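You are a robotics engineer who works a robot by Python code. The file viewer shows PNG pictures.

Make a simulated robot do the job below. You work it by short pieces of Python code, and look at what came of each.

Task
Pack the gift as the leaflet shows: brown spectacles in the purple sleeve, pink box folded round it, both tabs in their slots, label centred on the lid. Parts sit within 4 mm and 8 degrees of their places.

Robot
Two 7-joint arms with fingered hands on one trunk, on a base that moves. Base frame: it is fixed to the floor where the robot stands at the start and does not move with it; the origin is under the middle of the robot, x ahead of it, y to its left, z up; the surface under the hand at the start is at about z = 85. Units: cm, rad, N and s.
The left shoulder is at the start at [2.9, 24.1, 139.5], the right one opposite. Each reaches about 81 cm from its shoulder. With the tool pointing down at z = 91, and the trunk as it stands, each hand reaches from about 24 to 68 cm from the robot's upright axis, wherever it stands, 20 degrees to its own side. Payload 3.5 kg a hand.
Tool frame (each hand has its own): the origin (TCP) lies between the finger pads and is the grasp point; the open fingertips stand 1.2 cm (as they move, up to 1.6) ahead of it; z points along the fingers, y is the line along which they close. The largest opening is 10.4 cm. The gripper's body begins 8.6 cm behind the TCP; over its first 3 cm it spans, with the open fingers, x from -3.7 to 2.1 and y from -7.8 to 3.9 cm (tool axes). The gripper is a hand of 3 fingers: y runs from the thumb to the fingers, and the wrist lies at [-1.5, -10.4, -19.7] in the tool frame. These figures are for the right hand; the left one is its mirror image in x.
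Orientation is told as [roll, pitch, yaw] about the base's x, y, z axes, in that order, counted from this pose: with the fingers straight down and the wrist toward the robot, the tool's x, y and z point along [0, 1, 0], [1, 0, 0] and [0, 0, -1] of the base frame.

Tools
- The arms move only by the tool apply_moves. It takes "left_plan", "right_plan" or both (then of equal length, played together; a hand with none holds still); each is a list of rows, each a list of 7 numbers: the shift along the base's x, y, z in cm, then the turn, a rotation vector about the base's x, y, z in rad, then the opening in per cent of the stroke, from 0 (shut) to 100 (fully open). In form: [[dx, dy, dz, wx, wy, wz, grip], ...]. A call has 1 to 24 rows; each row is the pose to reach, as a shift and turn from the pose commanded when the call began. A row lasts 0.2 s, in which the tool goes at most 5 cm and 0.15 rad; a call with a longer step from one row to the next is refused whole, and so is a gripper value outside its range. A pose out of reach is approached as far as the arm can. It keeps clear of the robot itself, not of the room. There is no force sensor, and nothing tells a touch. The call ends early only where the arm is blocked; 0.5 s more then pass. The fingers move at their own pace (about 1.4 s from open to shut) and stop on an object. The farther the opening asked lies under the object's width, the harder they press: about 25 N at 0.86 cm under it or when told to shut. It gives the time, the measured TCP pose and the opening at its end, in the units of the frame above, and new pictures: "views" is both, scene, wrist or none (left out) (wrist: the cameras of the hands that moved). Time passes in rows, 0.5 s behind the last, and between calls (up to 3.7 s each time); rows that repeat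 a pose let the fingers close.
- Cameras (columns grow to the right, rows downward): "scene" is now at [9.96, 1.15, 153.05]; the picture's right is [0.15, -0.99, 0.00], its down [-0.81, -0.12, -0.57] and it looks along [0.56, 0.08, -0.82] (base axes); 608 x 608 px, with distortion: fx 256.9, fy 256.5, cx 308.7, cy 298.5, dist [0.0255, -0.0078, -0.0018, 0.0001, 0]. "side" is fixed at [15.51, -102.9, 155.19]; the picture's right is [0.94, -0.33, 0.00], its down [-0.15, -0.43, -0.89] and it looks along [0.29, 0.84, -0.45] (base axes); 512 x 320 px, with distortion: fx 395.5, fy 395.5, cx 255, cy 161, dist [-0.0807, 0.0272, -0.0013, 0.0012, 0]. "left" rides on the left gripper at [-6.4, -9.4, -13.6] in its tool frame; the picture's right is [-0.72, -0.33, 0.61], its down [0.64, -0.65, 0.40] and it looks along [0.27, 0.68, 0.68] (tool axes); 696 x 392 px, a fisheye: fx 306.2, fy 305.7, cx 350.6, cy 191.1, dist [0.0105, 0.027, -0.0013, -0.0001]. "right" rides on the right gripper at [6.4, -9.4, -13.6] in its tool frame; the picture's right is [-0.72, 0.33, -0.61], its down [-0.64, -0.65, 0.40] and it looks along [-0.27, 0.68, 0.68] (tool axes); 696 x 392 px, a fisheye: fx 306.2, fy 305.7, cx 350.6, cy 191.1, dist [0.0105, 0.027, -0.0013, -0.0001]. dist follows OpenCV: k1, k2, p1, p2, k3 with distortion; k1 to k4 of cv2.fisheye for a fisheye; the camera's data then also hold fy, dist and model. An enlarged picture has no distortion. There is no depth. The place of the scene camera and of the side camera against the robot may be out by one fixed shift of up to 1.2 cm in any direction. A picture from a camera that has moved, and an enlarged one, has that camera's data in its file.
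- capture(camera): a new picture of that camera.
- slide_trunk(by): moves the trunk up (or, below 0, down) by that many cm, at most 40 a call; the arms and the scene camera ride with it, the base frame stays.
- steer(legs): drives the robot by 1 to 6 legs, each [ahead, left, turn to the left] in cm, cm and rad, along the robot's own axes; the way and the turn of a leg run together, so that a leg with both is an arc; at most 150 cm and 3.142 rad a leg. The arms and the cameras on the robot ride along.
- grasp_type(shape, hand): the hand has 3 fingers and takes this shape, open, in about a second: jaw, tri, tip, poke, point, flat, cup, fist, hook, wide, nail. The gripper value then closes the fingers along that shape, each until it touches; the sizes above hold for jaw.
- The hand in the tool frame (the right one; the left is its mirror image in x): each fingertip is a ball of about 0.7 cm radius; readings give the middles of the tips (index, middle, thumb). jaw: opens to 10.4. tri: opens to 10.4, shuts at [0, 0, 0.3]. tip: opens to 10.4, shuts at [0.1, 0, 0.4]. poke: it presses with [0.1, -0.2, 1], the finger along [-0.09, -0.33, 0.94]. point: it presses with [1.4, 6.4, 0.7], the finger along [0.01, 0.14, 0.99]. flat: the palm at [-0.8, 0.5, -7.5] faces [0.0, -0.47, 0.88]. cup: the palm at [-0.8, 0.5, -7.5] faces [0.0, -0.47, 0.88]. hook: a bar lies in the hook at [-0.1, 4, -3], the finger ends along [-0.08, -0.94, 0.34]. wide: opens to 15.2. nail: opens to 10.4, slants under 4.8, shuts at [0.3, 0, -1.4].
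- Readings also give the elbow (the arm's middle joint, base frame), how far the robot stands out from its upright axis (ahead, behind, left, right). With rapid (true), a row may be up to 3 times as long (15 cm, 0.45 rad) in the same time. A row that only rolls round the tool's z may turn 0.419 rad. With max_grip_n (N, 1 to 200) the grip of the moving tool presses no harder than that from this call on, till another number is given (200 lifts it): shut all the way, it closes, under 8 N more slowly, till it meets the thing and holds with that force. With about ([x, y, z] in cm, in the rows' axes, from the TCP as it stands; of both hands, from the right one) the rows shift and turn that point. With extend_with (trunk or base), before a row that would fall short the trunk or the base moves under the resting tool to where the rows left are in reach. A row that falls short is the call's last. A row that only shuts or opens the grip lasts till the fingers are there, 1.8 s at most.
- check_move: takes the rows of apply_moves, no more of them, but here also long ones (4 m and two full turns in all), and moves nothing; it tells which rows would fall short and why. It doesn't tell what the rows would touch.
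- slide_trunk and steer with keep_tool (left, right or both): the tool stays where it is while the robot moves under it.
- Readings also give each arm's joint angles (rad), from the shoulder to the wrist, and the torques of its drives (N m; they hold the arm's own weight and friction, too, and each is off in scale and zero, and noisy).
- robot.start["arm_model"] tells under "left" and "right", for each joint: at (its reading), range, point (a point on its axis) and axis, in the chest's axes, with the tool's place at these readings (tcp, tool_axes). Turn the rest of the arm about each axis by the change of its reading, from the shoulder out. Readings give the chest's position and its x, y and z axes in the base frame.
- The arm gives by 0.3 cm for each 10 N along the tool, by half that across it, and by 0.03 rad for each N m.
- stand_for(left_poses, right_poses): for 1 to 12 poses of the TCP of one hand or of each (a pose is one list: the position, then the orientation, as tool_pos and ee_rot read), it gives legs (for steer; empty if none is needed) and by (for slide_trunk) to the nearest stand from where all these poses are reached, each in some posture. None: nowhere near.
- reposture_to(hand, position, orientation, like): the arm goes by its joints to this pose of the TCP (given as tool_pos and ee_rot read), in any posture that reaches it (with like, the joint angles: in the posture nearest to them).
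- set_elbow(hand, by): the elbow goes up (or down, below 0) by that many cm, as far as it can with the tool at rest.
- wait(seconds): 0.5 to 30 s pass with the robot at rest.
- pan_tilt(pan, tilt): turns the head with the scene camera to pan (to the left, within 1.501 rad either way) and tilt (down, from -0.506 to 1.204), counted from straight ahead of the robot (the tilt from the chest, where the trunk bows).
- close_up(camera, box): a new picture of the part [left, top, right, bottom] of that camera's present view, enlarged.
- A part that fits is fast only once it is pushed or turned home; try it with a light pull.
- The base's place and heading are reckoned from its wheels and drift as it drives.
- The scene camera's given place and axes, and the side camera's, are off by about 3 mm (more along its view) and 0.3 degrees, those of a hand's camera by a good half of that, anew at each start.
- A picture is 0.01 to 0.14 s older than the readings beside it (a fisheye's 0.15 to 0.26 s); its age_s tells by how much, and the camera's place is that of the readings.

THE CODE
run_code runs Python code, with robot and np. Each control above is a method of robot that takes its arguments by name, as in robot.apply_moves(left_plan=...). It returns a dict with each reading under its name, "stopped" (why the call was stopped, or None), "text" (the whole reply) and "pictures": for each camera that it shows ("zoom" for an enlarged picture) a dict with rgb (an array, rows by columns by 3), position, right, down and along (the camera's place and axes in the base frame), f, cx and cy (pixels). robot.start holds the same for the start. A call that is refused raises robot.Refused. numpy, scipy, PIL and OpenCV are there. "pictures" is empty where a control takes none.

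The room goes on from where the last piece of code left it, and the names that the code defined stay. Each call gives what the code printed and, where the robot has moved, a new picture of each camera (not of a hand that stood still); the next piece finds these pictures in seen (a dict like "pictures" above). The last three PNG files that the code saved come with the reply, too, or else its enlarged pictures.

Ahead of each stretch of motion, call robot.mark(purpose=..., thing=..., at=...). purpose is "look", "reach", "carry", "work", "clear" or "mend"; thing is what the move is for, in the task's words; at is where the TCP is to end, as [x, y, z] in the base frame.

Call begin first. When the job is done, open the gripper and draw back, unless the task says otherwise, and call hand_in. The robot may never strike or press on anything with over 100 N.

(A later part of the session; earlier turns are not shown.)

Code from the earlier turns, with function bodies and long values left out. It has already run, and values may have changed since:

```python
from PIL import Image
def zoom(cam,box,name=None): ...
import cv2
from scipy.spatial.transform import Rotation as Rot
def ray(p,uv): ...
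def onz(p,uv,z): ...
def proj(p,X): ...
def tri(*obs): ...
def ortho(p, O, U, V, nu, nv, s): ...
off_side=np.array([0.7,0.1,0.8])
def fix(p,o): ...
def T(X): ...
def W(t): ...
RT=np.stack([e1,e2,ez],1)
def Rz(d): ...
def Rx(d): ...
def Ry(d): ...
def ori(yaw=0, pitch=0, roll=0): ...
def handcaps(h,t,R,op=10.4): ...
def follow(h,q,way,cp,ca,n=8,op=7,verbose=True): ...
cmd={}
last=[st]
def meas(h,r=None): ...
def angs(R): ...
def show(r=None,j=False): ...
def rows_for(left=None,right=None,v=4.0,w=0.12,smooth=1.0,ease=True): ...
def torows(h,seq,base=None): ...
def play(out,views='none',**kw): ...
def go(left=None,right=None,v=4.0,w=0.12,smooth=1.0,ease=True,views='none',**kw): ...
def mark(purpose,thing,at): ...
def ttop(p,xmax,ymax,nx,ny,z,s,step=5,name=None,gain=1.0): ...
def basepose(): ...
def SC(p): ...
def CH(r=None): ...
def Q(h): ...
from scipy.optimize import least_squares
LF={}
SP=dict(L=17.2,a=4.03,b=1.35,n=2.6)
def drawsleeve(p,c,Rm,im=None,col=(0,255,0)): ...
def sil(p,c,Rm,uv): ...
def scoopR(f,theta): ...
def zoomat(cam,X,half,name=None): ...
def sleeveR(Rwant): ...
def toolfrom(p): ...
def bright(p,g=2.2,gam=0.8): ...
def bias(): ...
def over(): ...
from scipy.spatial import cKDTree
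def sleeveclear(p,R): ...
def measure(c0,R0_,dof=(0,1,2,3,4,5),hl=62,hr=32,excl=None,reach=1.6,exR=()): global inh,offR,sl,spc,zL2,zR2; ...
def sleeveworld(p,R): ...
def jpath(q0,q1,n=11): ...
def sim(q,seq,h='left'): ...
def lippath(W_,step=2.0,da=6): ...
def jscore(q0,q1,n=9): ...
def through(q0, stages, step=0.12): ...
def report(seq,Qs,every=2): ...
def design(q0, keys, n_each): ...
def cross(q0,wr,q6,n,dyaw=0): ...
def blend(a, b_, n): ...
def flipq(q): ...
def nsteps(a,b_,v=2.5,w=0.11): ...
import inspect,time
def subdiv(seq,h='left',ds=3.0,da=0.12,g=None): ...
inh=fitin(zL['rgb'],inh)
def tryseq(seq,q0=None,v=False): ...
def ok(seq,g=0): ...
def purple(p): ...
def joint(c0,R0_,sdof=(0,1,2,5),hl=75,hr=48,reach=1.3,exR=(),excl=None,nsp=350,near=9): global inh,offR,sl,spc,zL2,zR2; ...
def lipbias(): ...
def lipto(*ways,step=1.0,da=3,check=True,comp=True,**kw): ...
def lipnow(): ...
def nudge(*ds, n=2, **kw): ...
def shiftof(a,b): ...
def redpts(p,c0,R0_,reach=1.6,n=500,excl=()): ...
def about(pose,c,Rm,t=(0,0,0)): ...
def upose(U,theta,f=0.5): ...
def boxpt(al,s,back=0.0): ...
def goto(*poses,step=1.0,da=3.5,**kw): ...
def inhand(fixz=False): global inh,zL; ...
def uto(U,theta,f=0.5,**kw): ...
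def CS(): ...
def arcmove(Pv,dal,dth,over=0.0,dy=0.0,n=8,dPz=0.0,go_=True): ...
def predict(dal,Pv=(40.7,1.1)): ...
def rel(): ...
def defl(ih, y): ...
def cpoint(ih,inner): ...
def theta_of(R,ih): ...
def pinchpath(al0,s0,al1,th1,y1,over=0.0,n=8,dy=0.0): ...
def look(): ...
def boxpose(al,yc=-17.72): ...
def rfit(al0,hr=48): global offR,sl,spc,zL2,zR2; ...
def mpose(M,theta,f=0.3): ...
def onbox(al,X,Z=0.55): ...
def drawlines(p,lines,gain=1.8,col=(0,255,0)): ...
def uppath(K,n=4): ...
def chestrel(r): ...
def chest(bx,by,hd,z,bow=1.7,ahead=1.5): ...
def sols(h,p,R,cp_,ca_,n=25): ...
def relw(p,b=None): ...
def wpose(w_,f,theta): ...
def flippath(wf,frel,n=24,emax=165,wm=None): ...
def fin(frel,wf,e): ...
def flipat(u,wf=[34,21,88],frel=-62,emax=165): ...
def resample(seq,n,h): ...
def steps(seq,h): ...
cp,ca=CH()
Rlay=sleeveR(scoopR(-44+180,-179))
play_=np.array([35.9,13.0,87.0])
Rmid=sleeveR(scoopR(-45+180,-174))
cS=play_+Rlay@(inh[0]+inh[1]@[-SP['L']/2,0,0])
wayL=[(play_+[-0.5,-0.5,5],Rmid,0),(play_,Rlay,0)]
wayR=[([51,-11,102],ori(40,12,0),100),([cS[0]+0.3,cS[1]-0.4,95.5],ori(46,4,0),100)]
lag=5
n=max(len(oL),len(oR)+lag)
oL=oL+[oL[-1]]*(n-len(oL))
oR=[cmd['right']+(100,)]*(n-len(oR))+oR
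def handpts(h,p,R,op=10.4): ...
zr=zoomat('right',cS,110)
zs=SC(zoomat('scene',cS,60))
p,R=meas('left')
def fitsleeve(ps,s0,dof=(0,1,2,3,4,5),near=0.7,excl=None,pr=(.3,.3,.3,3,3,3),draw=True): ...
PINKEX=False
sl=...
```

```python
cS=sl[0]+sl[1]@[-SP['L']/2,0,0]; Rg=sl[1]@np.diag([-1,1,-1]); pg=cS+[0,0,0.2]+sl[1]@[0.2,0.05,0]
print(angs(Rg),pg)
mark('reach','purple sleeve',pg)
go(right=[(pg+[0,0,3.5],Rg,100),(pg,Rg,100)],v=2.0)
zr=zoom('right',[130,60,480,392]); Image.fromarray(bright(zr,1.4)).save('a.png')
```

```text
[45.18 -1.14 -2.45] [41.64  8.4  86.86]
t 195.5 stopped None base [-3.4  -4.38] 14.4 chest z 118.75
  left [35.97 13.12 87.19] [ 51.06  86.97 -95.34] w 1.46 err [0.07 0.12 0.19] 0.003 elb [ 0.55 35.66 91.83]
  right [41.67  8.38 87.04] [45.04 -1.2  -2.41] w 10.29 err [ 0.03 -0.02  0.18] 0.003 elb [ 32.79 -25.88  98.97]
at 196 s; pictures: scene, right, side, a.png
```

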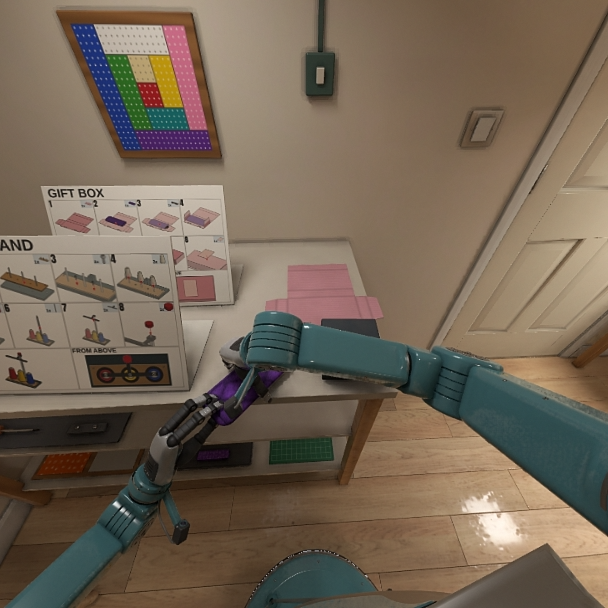

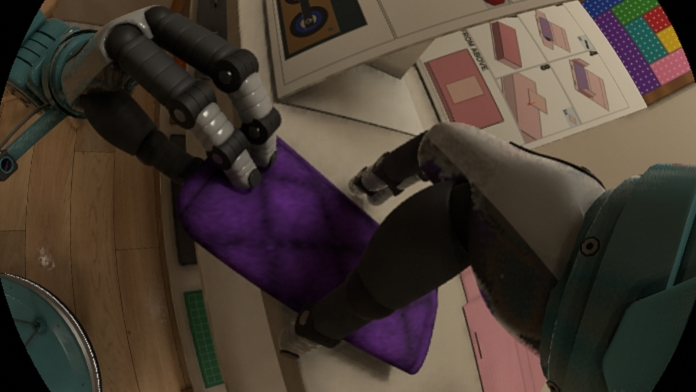

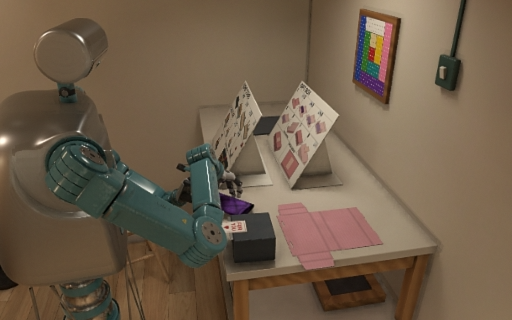

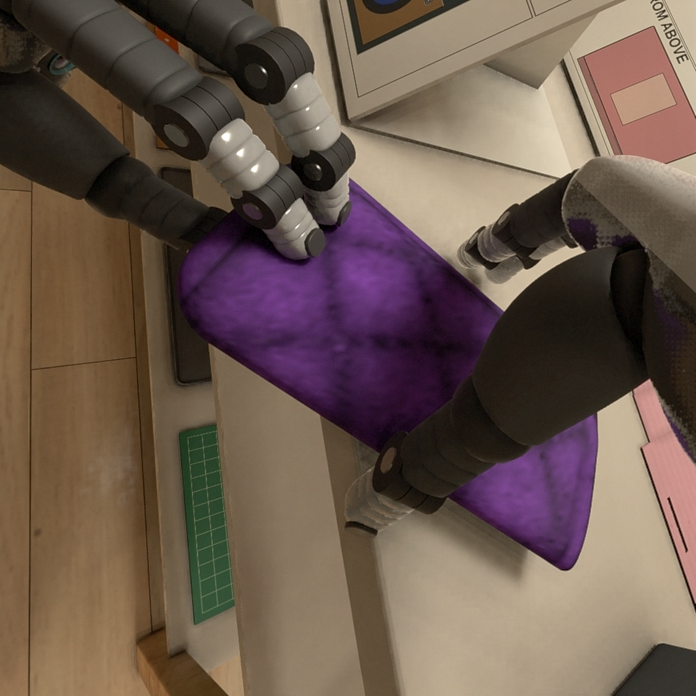

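```python
pg2=pg+[0,0,-0.2]
play({'right':[(pg2,Rg,100),(pg2,Rg,0)]},max_grip_n=14); show(j=True)
zr=zoom('right',[130,60,480,392]); sl=fitsleeve([zr],sl,excl=[[(190,170,360,260),(370,300,696,500),(480,200,696,420)]],pr=(1,1,1,10,10,10))
pp,RR=toolfrom(zr,'right') if 'h' in inspect.signature(toolfrom).parameters else (None,None)
```

```text
t 196.8 stopped None base [-3.4  -4.38] 14.4 chest z 118.75
  left [35.98 13.12 87.2 ] [ 51.51  87.03 -95.68] w 1.41 err [0.08 0.12 0.2 ] 0.001 elb [ 0.55 35.66 91.83]
     q [ 0.32  0.53 -0.91  1.33 -2.88 -1.19 -2.78] tq [ 5.84  2.08  3.09  4.23  0.22 -0.8   0.04] tips [[-0.61, 1.24, 0.42], [1.11, 1.4, 0.53], [-0.04, -2.04, 0.27]]
  right [41.59  8.43 86.73] [45.04 -1.09 -2.41] w 8.91 err [-0.05  0.03  0.07] 0.003 elb [ 32.48 -26.    98.74]
     q [ 0.95  0.28 -1.12  1.9   0.45 -1.48  0.7 ] tq [11.05 -1.66  4.75  3.31 -0.36  0.42  0.02] tips [[0.61, 5.37, 0.37], [-1.11, 4.5, 0.35], [-0.04, -5.39, 0.36]]
sleeve centre [41.57  8.49 86.65] mouth [48.03  2.55 86.51] yaw -42.7 elev -0.9 roll -3.7 res 0.23 mm [113]
at 197 s; pictures: scene, right, side, a.png
```

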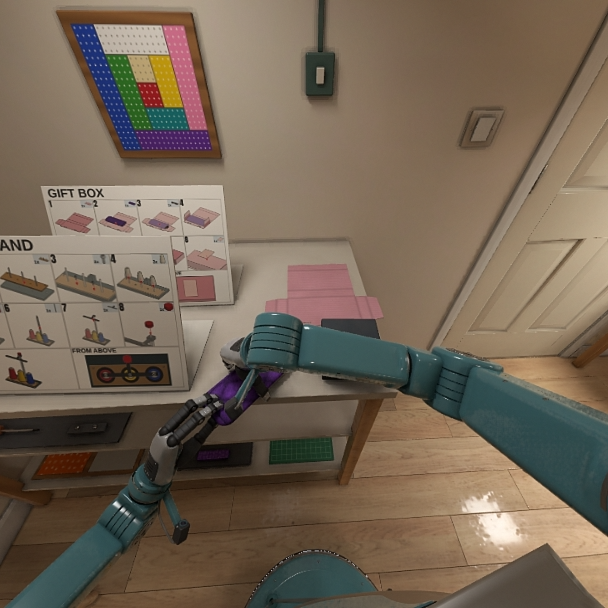

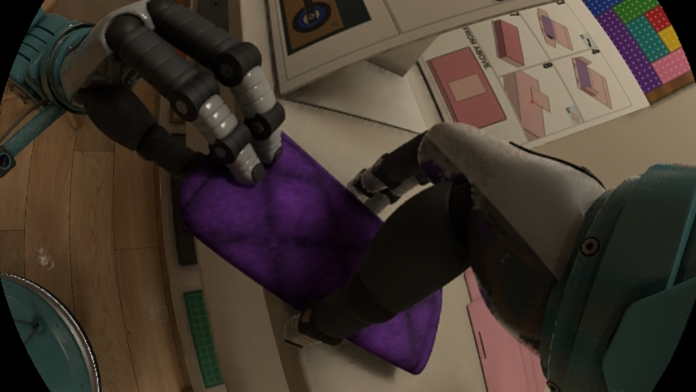

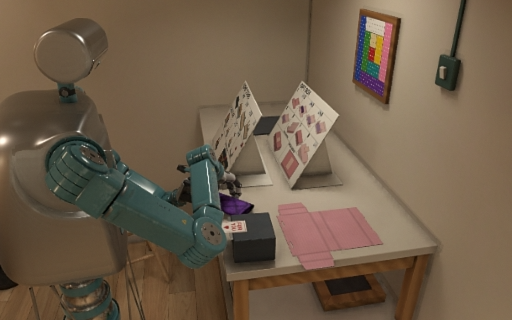

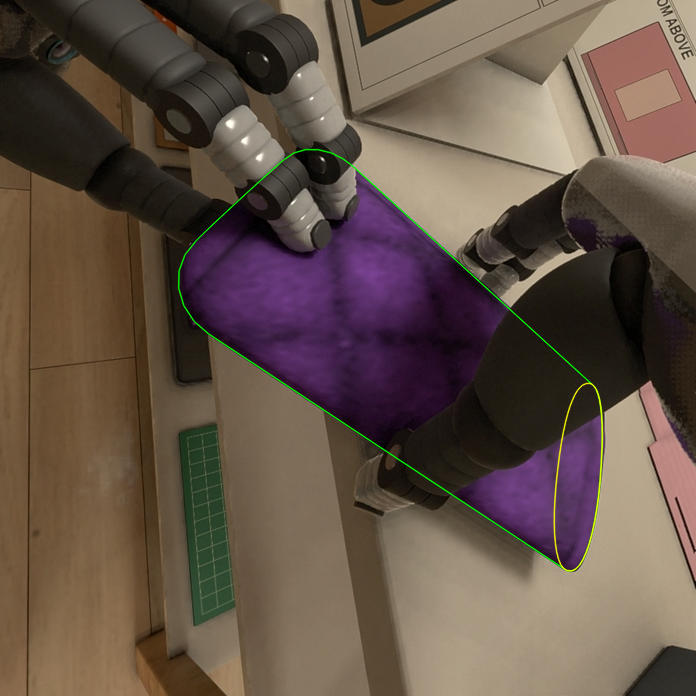

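```python
r=robot.wait(seconds=0.5); last[0]=r; show(j=True)
z_=zoom('right',[325,150,425,250]); z2=zoom('right',[265,285,345,365]); Image.fromarray(np.hstack([bright(z_,1.8),bright(z2,1.8)])).save('a.png')
z3=zoom('left',[300,120,520,300]); Image.fromarray(bright(z3,1.8)).save('b.png')
```

```text
t 197.3 stopped None base [-3.4  -4.38] 14.4 chest z 118.75
  left [36.01 13.15 87.18] [ 51.11  87.03 -95.34] w 1.41 err [0.11 0.15 0.18] 0.002 elb [ 0.55 35.66 91.83]
     q [ 0.32  0.53 -0.91  1.33 -2.88 -1.19 -2.78] tq [ 6.33  2.31  2.48  4.41 -0.07 -1.01  0.16] tips [[-0.61, 1.24, 0.42], [1.11, 1.4, 0.53], [-0.04, -2.04, 0.27]]
  right [41.55  8.43 86.73] [45.21 -1.09 -2.41] w 9.0 err [-0.09  0.03  0.07] 0.001 elb [ 32.67 -25.94  99.11]
     q [ 0.95  0.28 -1.12  1.9   0.45 -1.48  0.7 ] tq [10.86 -1.02  5.11  3.23 -0.61  0.74  0.1 ] tips [[0.62, 4.98, 0.51], [-1.09, 4.64, 0.48], [-0.1, -4.97, 0.39]]
at 197 s; pictures: scene, side, a.png, b.png
```

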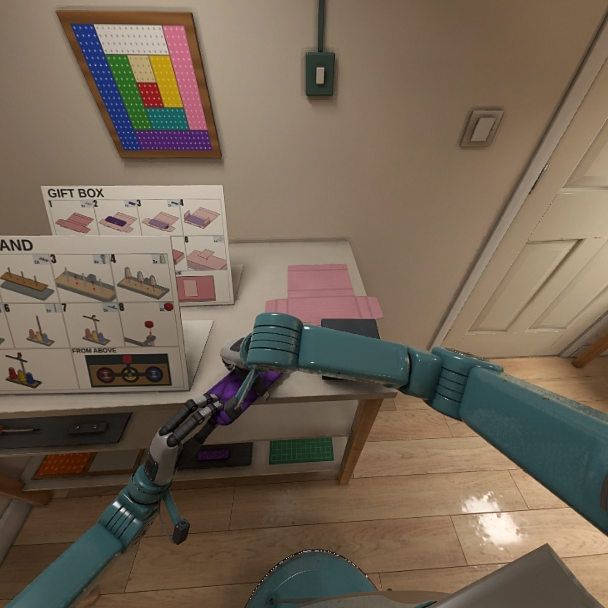

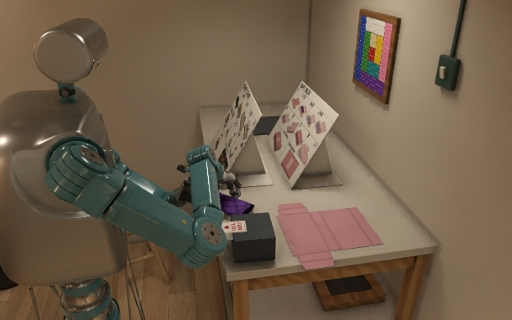

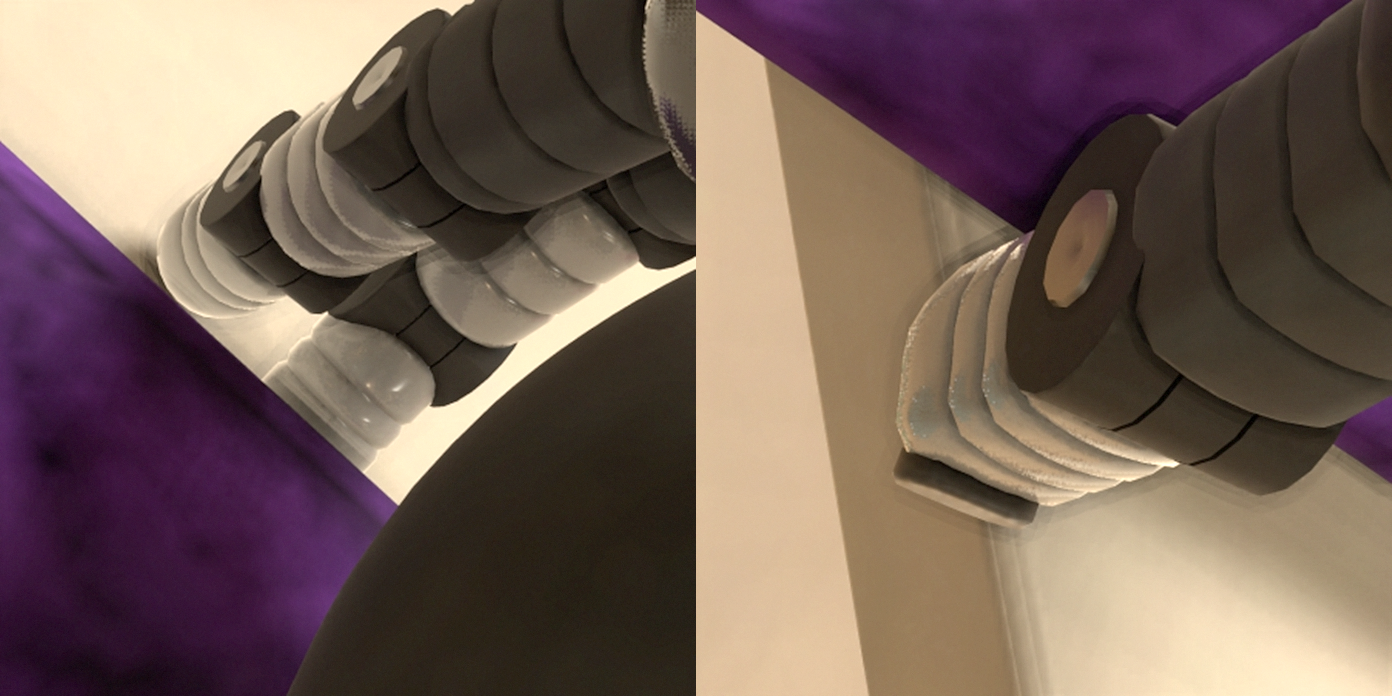

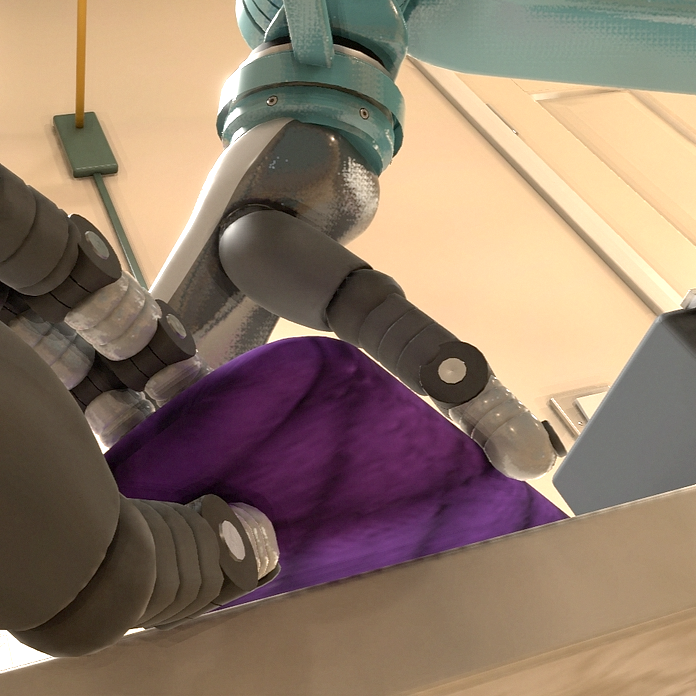

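```python
pl,Rl=cmd['left']; back=-Rl[:,2]; back[2]=0
mark('clear','purple sleeve',pl+9*back)
seq=[(pl,Rl,42)]+[(pl+d*back+[0,0,dz],Rl,42) for d,dz in ((1.5,0),(4,0.2),(7,0.8),(9.5,1.8),(10.5,2.5))]
print(ok(seq)); play({'left':seq}); show(j=True)
zr=zoom('right',[130,60,480,392]); sl=fitsleeve([zr],sl,excl=[[(370,300,696,500),(480,200,696,420)]],pr=(1,1,3,10,10,10))
```

```text
(True, 'every row is in reach')
t 200.0 stopped None base [-3.4  -4.38] 14.4 chest z 118.76
  left [28.43 20.35 89.53] [ 51.06  87.15 -95.11] w 4.37 err [0.06 0.03 0.03] 0.003 elb [-5.01 42.   96.65]
     q [ 0.18  0.85 -0.91  1.56 -2.75 -1.29 -2.83] tq [ 4.86  5.69  3.52  3.4   0.19 -0.76  0.05] tips [[-0.58, 2.86, 0.32], [1.12, 2.9, 0.37], [0.05, -2.91, 0.2]]
  right [41.6   8.42 86.71] [45.15 -1.15 -2.35] w 8.76 err [-0.04  0.02  0.05] 0.002 elb [ 32.74 -25.76  98.9 ]
     q [ 0.95  0.28 -1.12  1.9   0.45 -1.48  0.7 ] tq [11.01 -1.85  4.8   3.56 -0.36  0.42  0.04] tips [[0.68, 4.78, 0.63], [-1.09, 4.64, 0.48], [-0.04, -4.79, 0.47]]
sleeve centre [41.78  8.72 86.45] mouth [48.11  2.66 86.85] yaw -43.7 elev 2.6 roll -2.1 res 0.35 mm [142]
at 200 s; pictures: scene, left, side, a.png
```

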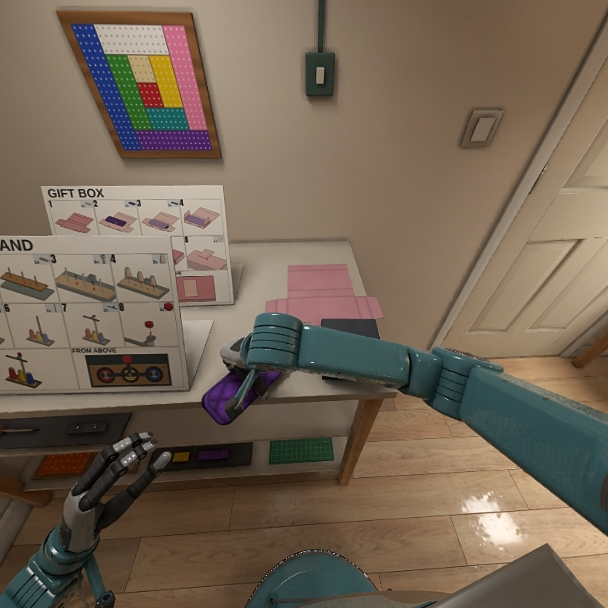

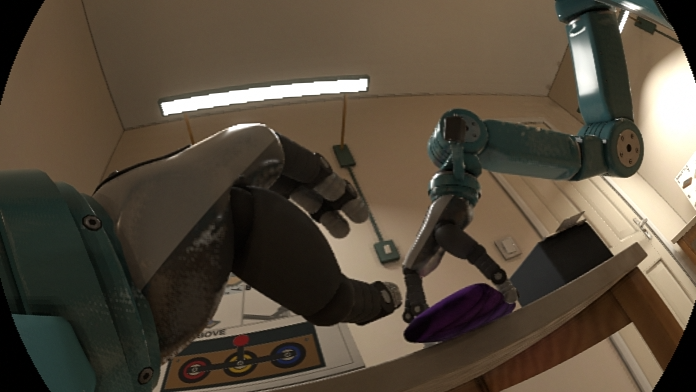

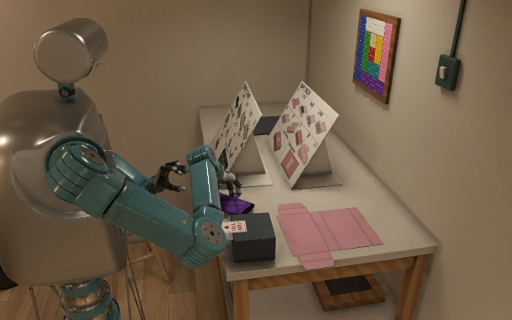

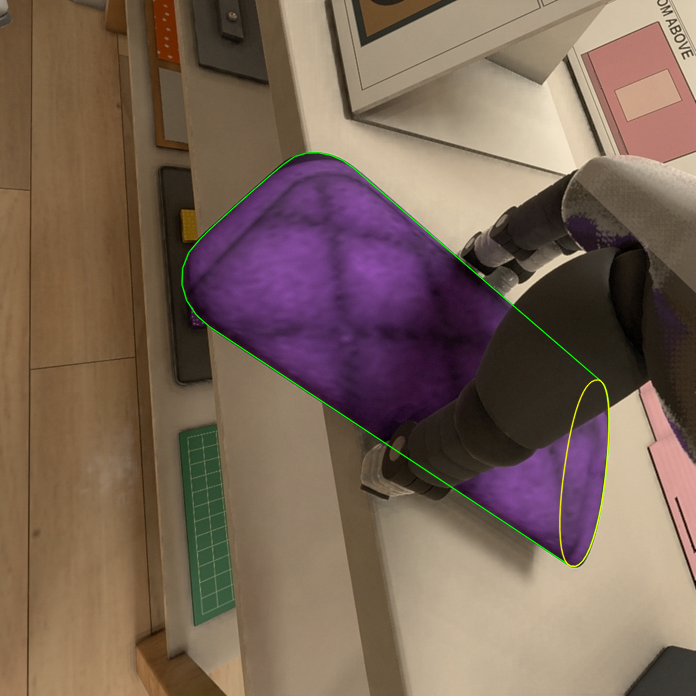

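```python
pm,Rm_=meas('right'); inR=(Rm_.T@(sl[0]-pm),Rm_.T@sl[1]); cenR=inR[0]+inR[1]@[-SP['L']/2,0,0]; print('centre in tool',cenR)
def spose(c,f,el=0,roll=0):
    Rs=Rz(f)@Ry(-el)@Rx(roll); R=Rs@inR[1].T; return np.array(c,float)-R@cenR,R
way=[spose([42.5,8.3,88.6],-45,3),spose([51.5,6.5,89.6],-56,3),spose([60.5,2,89.6],-78,3),spose([62.8,-8.6,88.8],-90,2)]
cp,ca=CH(); follow('right',Q('right'),way,cp,ca,op=9)
mark('carry','purple sleeve with the spectacles',way[-1][0])
go(right=[w_+(0,) for w_ in way],v=2.2,w=0.08)
zr=zoom('right',[130,60,480,392]); sl=fitsleeve([zr],(lambda p,R:(p+R@inR[0],R@inR[1]))(*meas('right')),excl=[[(370,300,696,500),(480,200,696,420)]],pr=(1,1,3,10,10,10))
```

```text
centre in tool [0.1  0.33 0.25]
   right [42.31  8.   88.85] [ 0.97  0.3  -1.09  1.94  0.44 -1.51  0.72] err 0.00 elb [ 32.96 -26.29  99.39] clr 0.4 ('ftip', 'table')
   right [51.26  6.25 89.85] [ 1.05  0.29 -1.01  1.69  0.46 -1.46  0.7 ] err 0.00 elb [ 34.52 -25.69 101.47] clr 2.5 ('ftip', 'table')
   right [60.18  1.85 89.85] [ 1.13  0.24 -0.94  1.39  0.36 -1.46  0.85] err 0.00 elb [ 35.63 -24.15 103.32] clr 3.3 ('ftip', 'table')
   right [62.46 -8.68 89.05] [ 1.04  0.45 -0.85  1.5   0.36 -1.49  0.93] err 0.00 elb [ 34.69 -30.79 102.54] clr 1.2 ('thumb', 'disp')
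t 203.8 stopped None base [-3.41 -4.38] 14.4 chest z 118.78
  left [28.46 20.33 89.51] [ 52.32  87.03 -96.54] w 4.37 err [0.09 0.02 0.01] 0.001 elb [-5.01 42.   96.65]
  right [62.49 -8.63 89.14] [-0.8   1.15 -2.12] w 8.79 err [0.03 0.05 0.09] 0.009 elb [ 34.89 -30.75 102.41]
sleeve centre [62.68 -8.29 88.86] mouth [ 62.75 -17.06  89.08] yaw -89.6 elev 1.4 roll 0.8 res 0.45 mm [142]
at 204 s; pictures: scene, right, side, a.png
```

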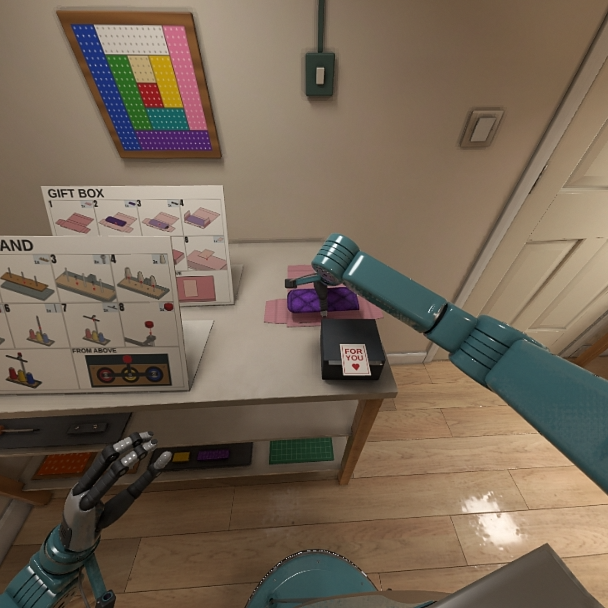

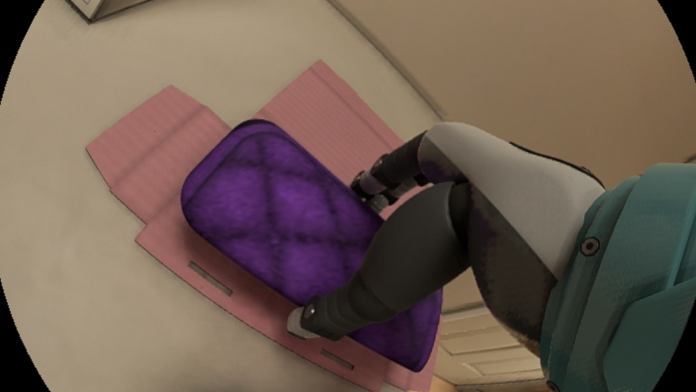

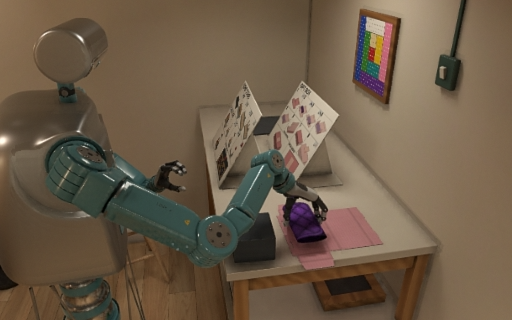

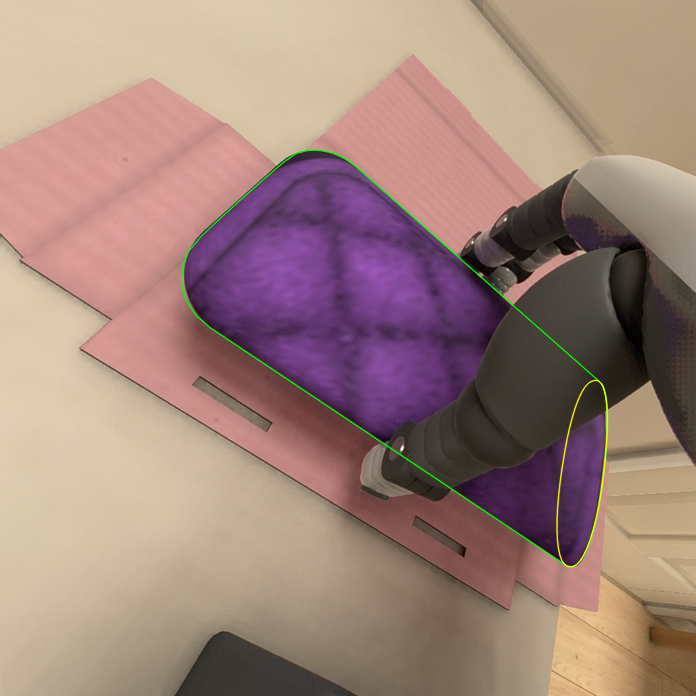

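```python
zs=SC(zoom('scene',[260,240,390,345])); Image.fromarray(bright(zs,1.3)).resize((zs['rgb'].shape[1]*2,zs['rgb'].shape[0]*2),Image.LANCZOS).save('b.png')
zd=fix(zoom('side',[270,190,390,280]),off_side); Image.fromarray(bright(zd,1.3)).resize((zd['rgb'].shape[1]*2,zd['rgb'].shape[0]*2),Image.LANCZOS).save('c.png')
PT={'lipL':(80,348),'lipR':(509,609),'wLf':(20,260),'wL0':(111,320),'flLb':(152,78),'wLb':(228,124),'farL':(413,55),'s1a':(193,384),'s1b':(201,376),'s1c':(271,423),'s1d':(267,431),'s2a':(412,523),'s2b':(415,516),'s2c':(467,548),'s2d':(463,557),'flRf':(597,611),'wRf':(558,604),'wR0':(515,581)}
for k,uv in PT.items(): print(k,T(onz(zr,uv,85.2)))
ttop(zr,88,12,35,40,z=85.2,s=24,step=5,name='a.png',gain=1.3); print(zs['rgb'].shape,zd['rgb'].shape)
```

```text
lipL [57.08  0.81 85.2 ]
lipR [ 57.16 -18.2   85.2 ]
wLf [58.21  3.7  85.2 ]
wL0 [58.19  0.82 85.2 ]
flLb [66.56  6.59 85.2 ]
wLb [67.34  3.63 85.2 ]
farL [83.01  0.73 85.2 ]
s1a [57.91 -2.31 85.2 ]
s1b [58.25 -2.34 85.2 ]
s1c [58.2  -5.21 85.2 ]
s1d [57.92 -5.24 85.2 ]
s2a [ 57.94 -12.16  85.2 ]
s2b [ 58.22 -12.18  85.2 ]
s2c [ 58.27 -15.16  85.2 ]
s2d [ 57.9  -15.08  85.2 ]
flRf [ 59.11 -24.07  85.2 ]
wRf [ 58.39 -21.2   85.2 ]
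wR0 [ 58.21 -18.24  85.2 ]
(608, 608, 3) (320, 512, 3)
at 204 s; pictures: b.png, c.png, a.png
```

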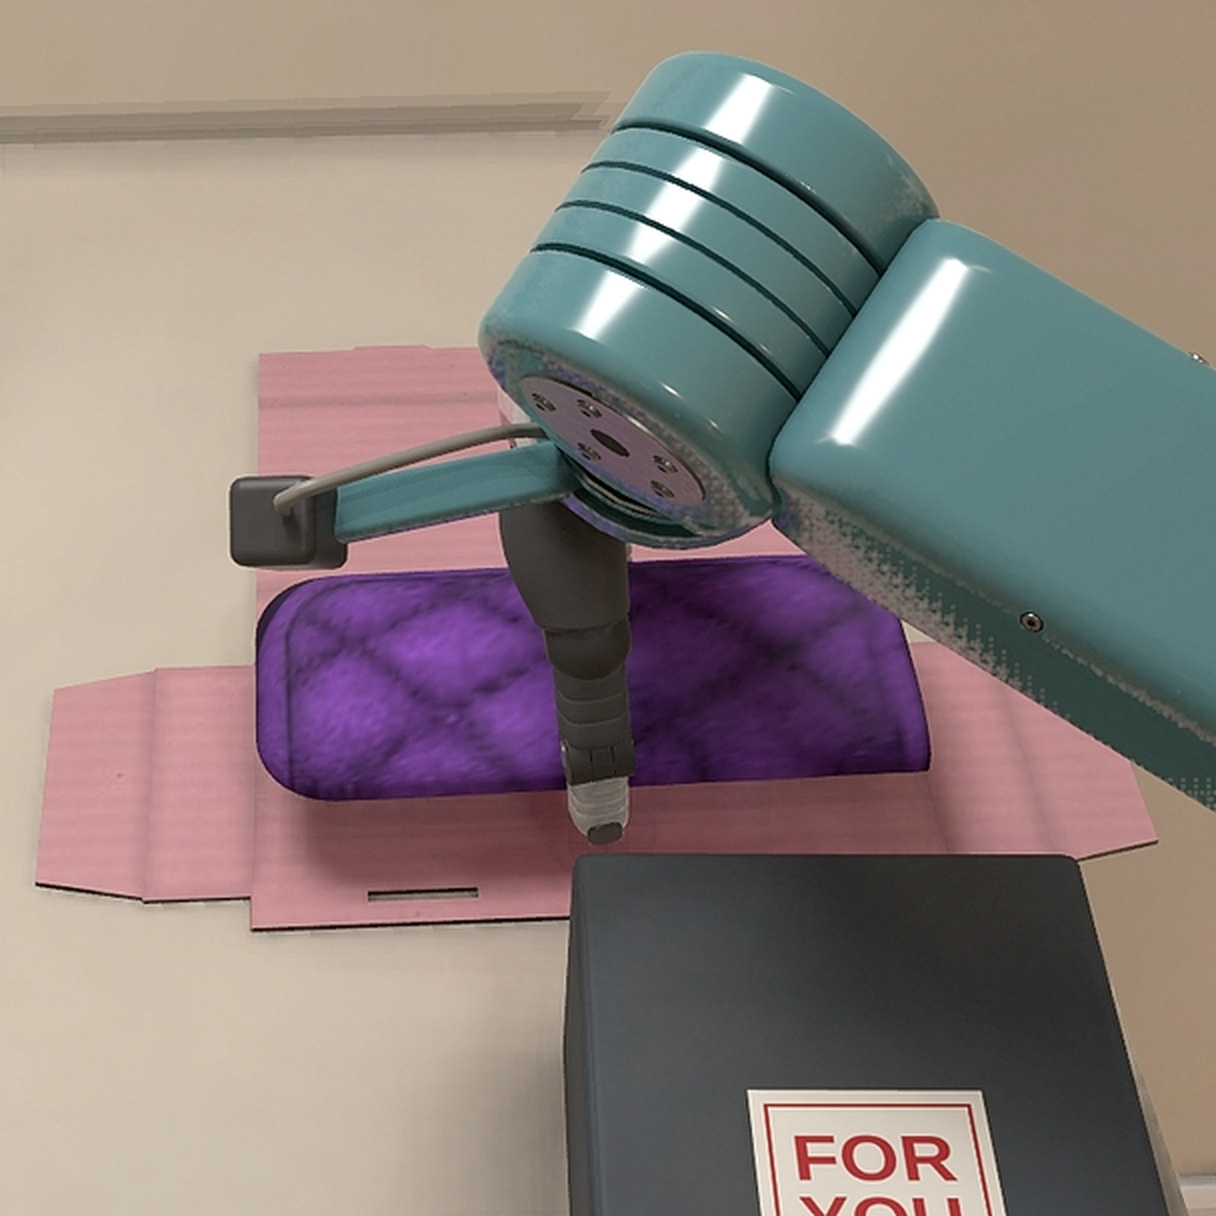

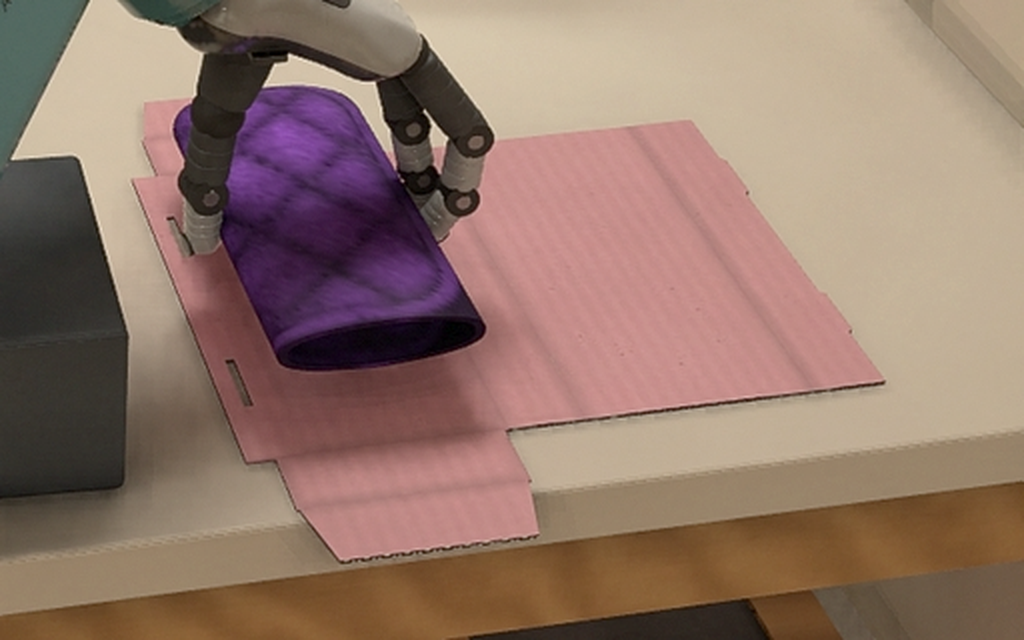

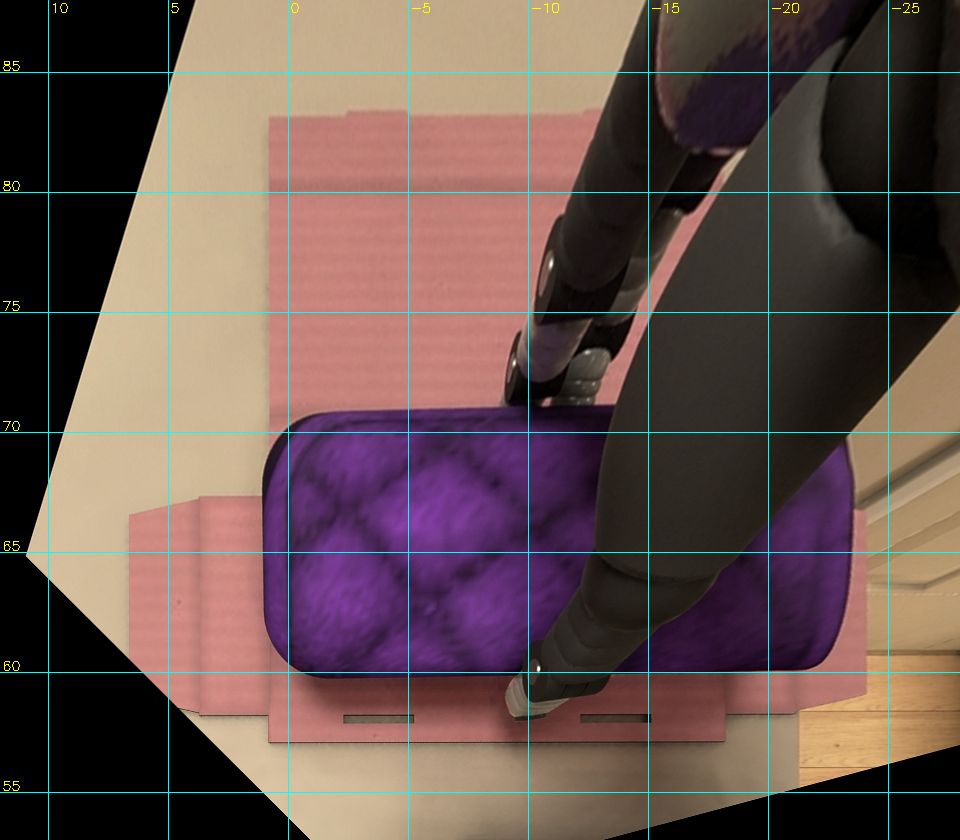

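```python
PS={'lipL':(251,929),'wLf':(143,900),'flLb':(54,689),'wLb':(157,668),'farL':(259,353),'s1b':(368,892),'s1c':(478,888),'flRf':(1157,841)}
for k,uv in PS.items():
    uv=(np.array(uv)+0.5)/2-0.5; X,e=tri((zr,PT[k]),(zs,uv)); print(k,T(X),e,'scene@85.2',T(onz(zs,uv,85.2)))
sl2=fitsleeve([zs],sl,dof=(0,1,5),excl=[[(240,270,325,410),(395,260,470,325)]])
zm=zoom('side',[296,222,332,248]); im=np.mean([zoom('side',[296,222,332,248])['rgb'].astype(float) for _ in range(4)],0)
Image.fromarray(np.clip(255*(im/255*3.0)**0.6,0,255).astype(np.uint8)).resize((1024,int(1024*im.shape[0]/im.shape[1])),Image.LANCZOS).save('b.png')
```

```text
lipL [57.17  0.88 84.83] [0.02 0.02] scene@85.2 [56.86  0.87 85.2 ]
wLf [58.32  3.83 84.87] [0.04 0.04] scene@85.2 [58.05  3.83 85.2 ]
flLb [67.07  6.9  84.65] [0.06 0.06] scene@85.2 [66.56  6.84 85.2 ]
wLb [67.87  3.84 84.64] [0.06 0.06] scene@85.2 [67.33  3.81 85.2 ]
farL [84.67  0.89 84.25] [0.05 0.05] scene@85.2 [83.32  0.88 85.2 ]
s1b [58.35 -2.34 84.84] [0.03 0.03] scene@85.2 [58.03 -2.31 85.2 ]
s1c [58.33 -5.32 84.84] [0.03 0.03] scene@85.2 [58.02 -5.33 85.2 ]
flRf [ 59.23 -24.59  84.78] [0.04 0.04] scene@85.2 [ 58.8  -24.38  85.2 ]
sleeve centre [62.6  -8.24 88.86] mouth [ 62.54 -17.01  89.08] yaw -90.4 elev 1.4 roll 0.8 res 0.64 mm [104]
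at 204 s; pictures: a.png, b.png
```

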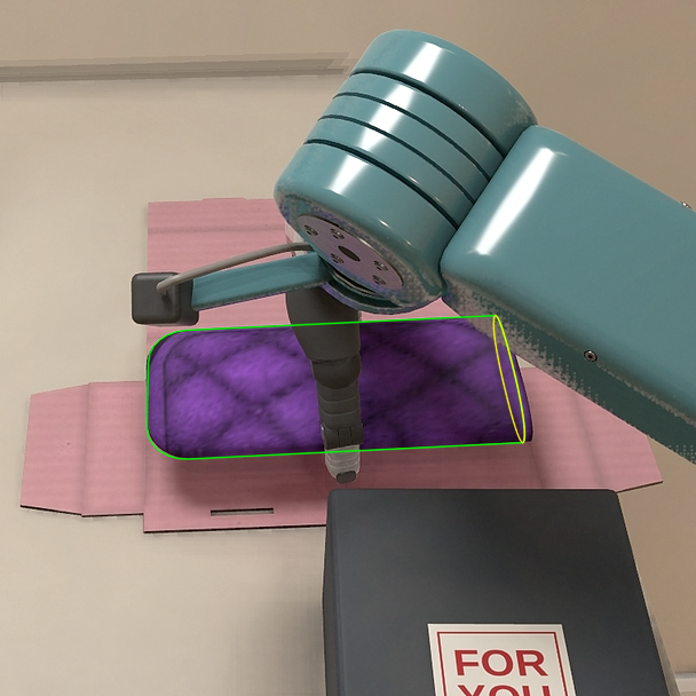

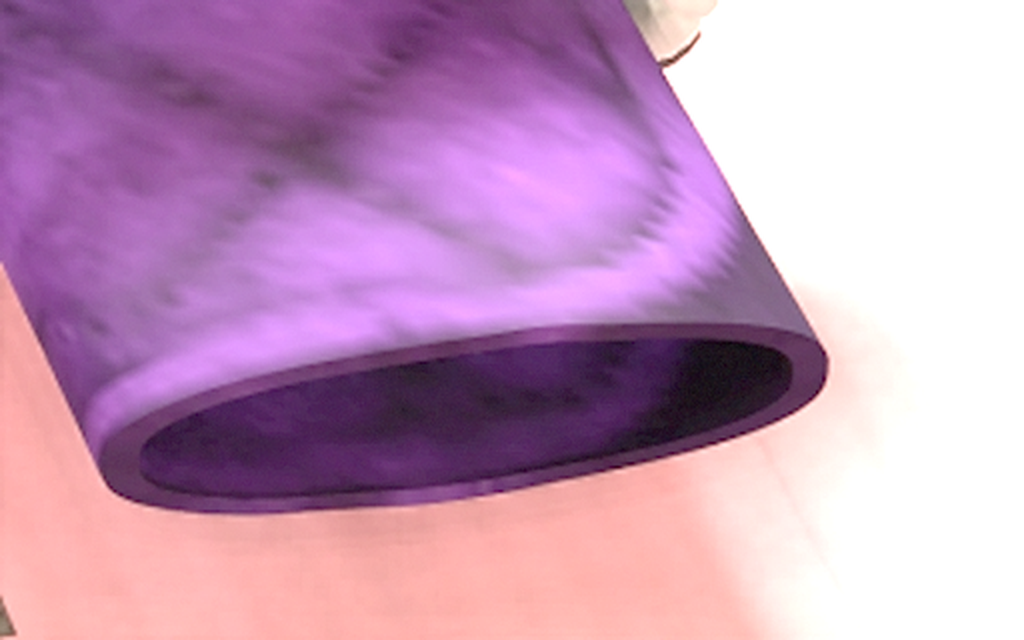

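```python
upL=np.array([15.1,0,26.3]); upL/=np.linalg.norm(upL); nL=np.cross([0,-1,0],upL)
def onplane(p,uv):
    v=RT.T@ray(p,uv)[0]; o=T(p['position']); return o+v*((np.array([65.4,0,85])-o)@nL)/(v@nL)
ims=[]; RECT={}
for k in '238':
    c=onplane(LF[k],(304,304)); S=70; org=c+np.array([0,5.2,0])+4.2*upL
    im=ortho(LF[k],W(org),W([0,-1,0]),W(-upL),10.4,8.4,S); RECT[k]=im; ims.append(np.clip(im*1.5,0,255).astype(np.uint8))
Image.fromarray(np.hstack(ims[:2])).save('a.png'); Image.fromarray(ims[2]).save('b.png')
```

```text
at 204 s; pictures: a.png, b.png
```

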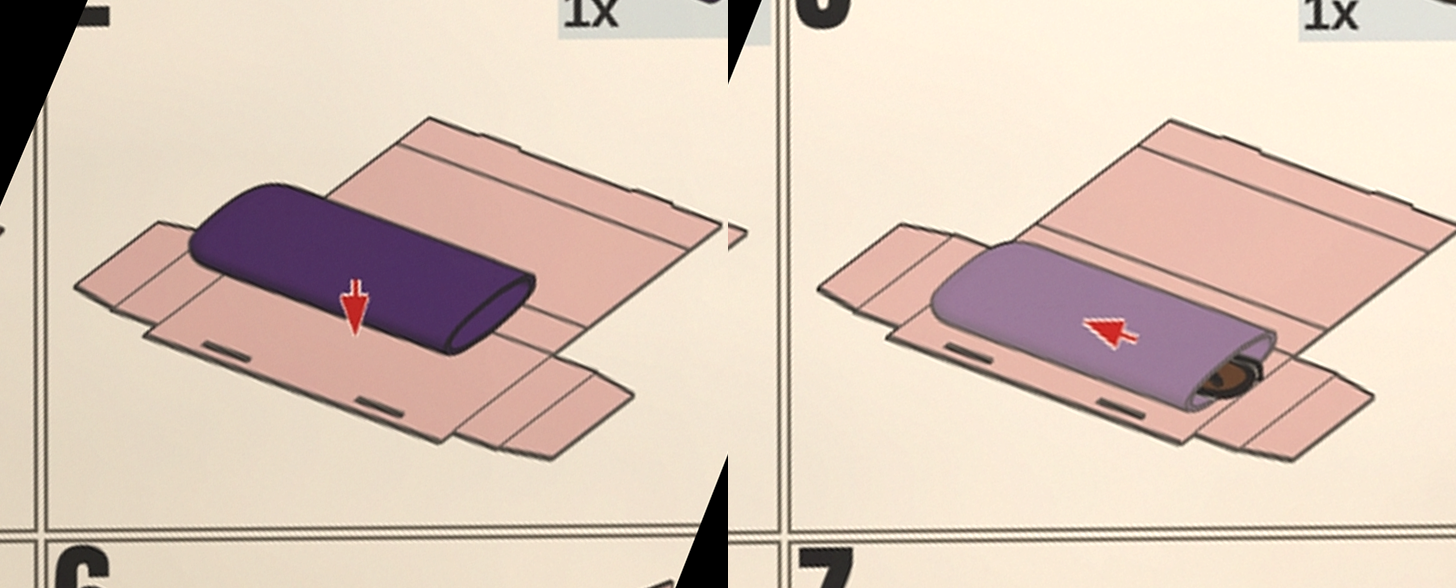

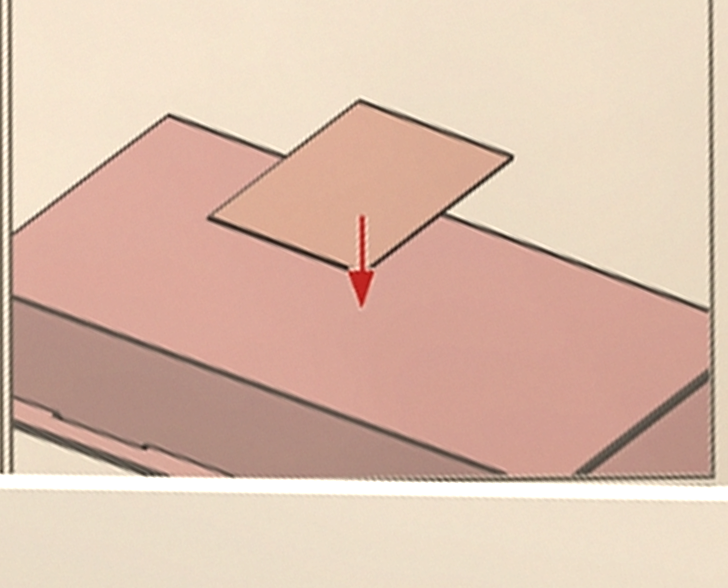

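```python
pm,Rm_=meas('right'); inR=(Rm_.T@(sl[0]-pm),Rm_.T@sl[1]); cenR=inR[0]+inR[1]@[-SP['L']/2,0,0]
e=spose([62.7,-8.4,91.2],-90,20)
follow('right',Q('right'),[e],*CH(),op=9)
mark('look','spectacles in the sleeve',e[0]); go(right=[e+(0,)],v=2.0,w=0.09)
def mouthpic(name='b.png',half=18,n=4,g=3.0):
    pm,Rm_=meas('right'); p0=fix(robot.capture(camera='side')['pictures']['side'],off_side); u=proj(p0,W(pm+Rm_@inR[0]))[0]
    box=[int(u[0]-half*1.6),int(u[1]-half),int(u[0]+half*1.6),int(u[1]+half)]
    Z=[zoom('side',box) for _ in range(n)]; im=np.mean([z_['rgb'].astype(float) for z_ in Z],0); z_=fix(Z[0],off_side); z_['rgb']=im.astype(np.uint8); z_['raw']=im
    Image.fromarray(np.clip(255*(im/255*g)**0.6,0,255).astype(np.uint8)).resize((1024,640),Image.LANCZOS).save(name); return z_
zm1=mouthpic(half=14)
```

```text
right [62.51 -8.63 91.57] [ 1.21  0.32 -1.01  1.35  0.26 -1.71  0.83] err 0.00 elb [ 36.81 -25.93 105.56] clr 1.5 ('thumb', 'disp')
t 205.5 stopped None base [-3.4  -4.38] 14.4 chest z 118.78
  left [28.47 20.33 89.53] [ 52.43  87.03 -96.72] w 4.37 err [0.1  0.02 0.03] 0.002 elb [-5.01 42.   96.65]
  right [62.62 -8.69 91.77] [ -1.2    0.86 -21.14] w 8.93 err [ 0.11 -0.06  0.2 ] 0.008 elb [ 36.81 -25.8  105.46]
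at 205 s; pictures: scene, right, side, b.png
```

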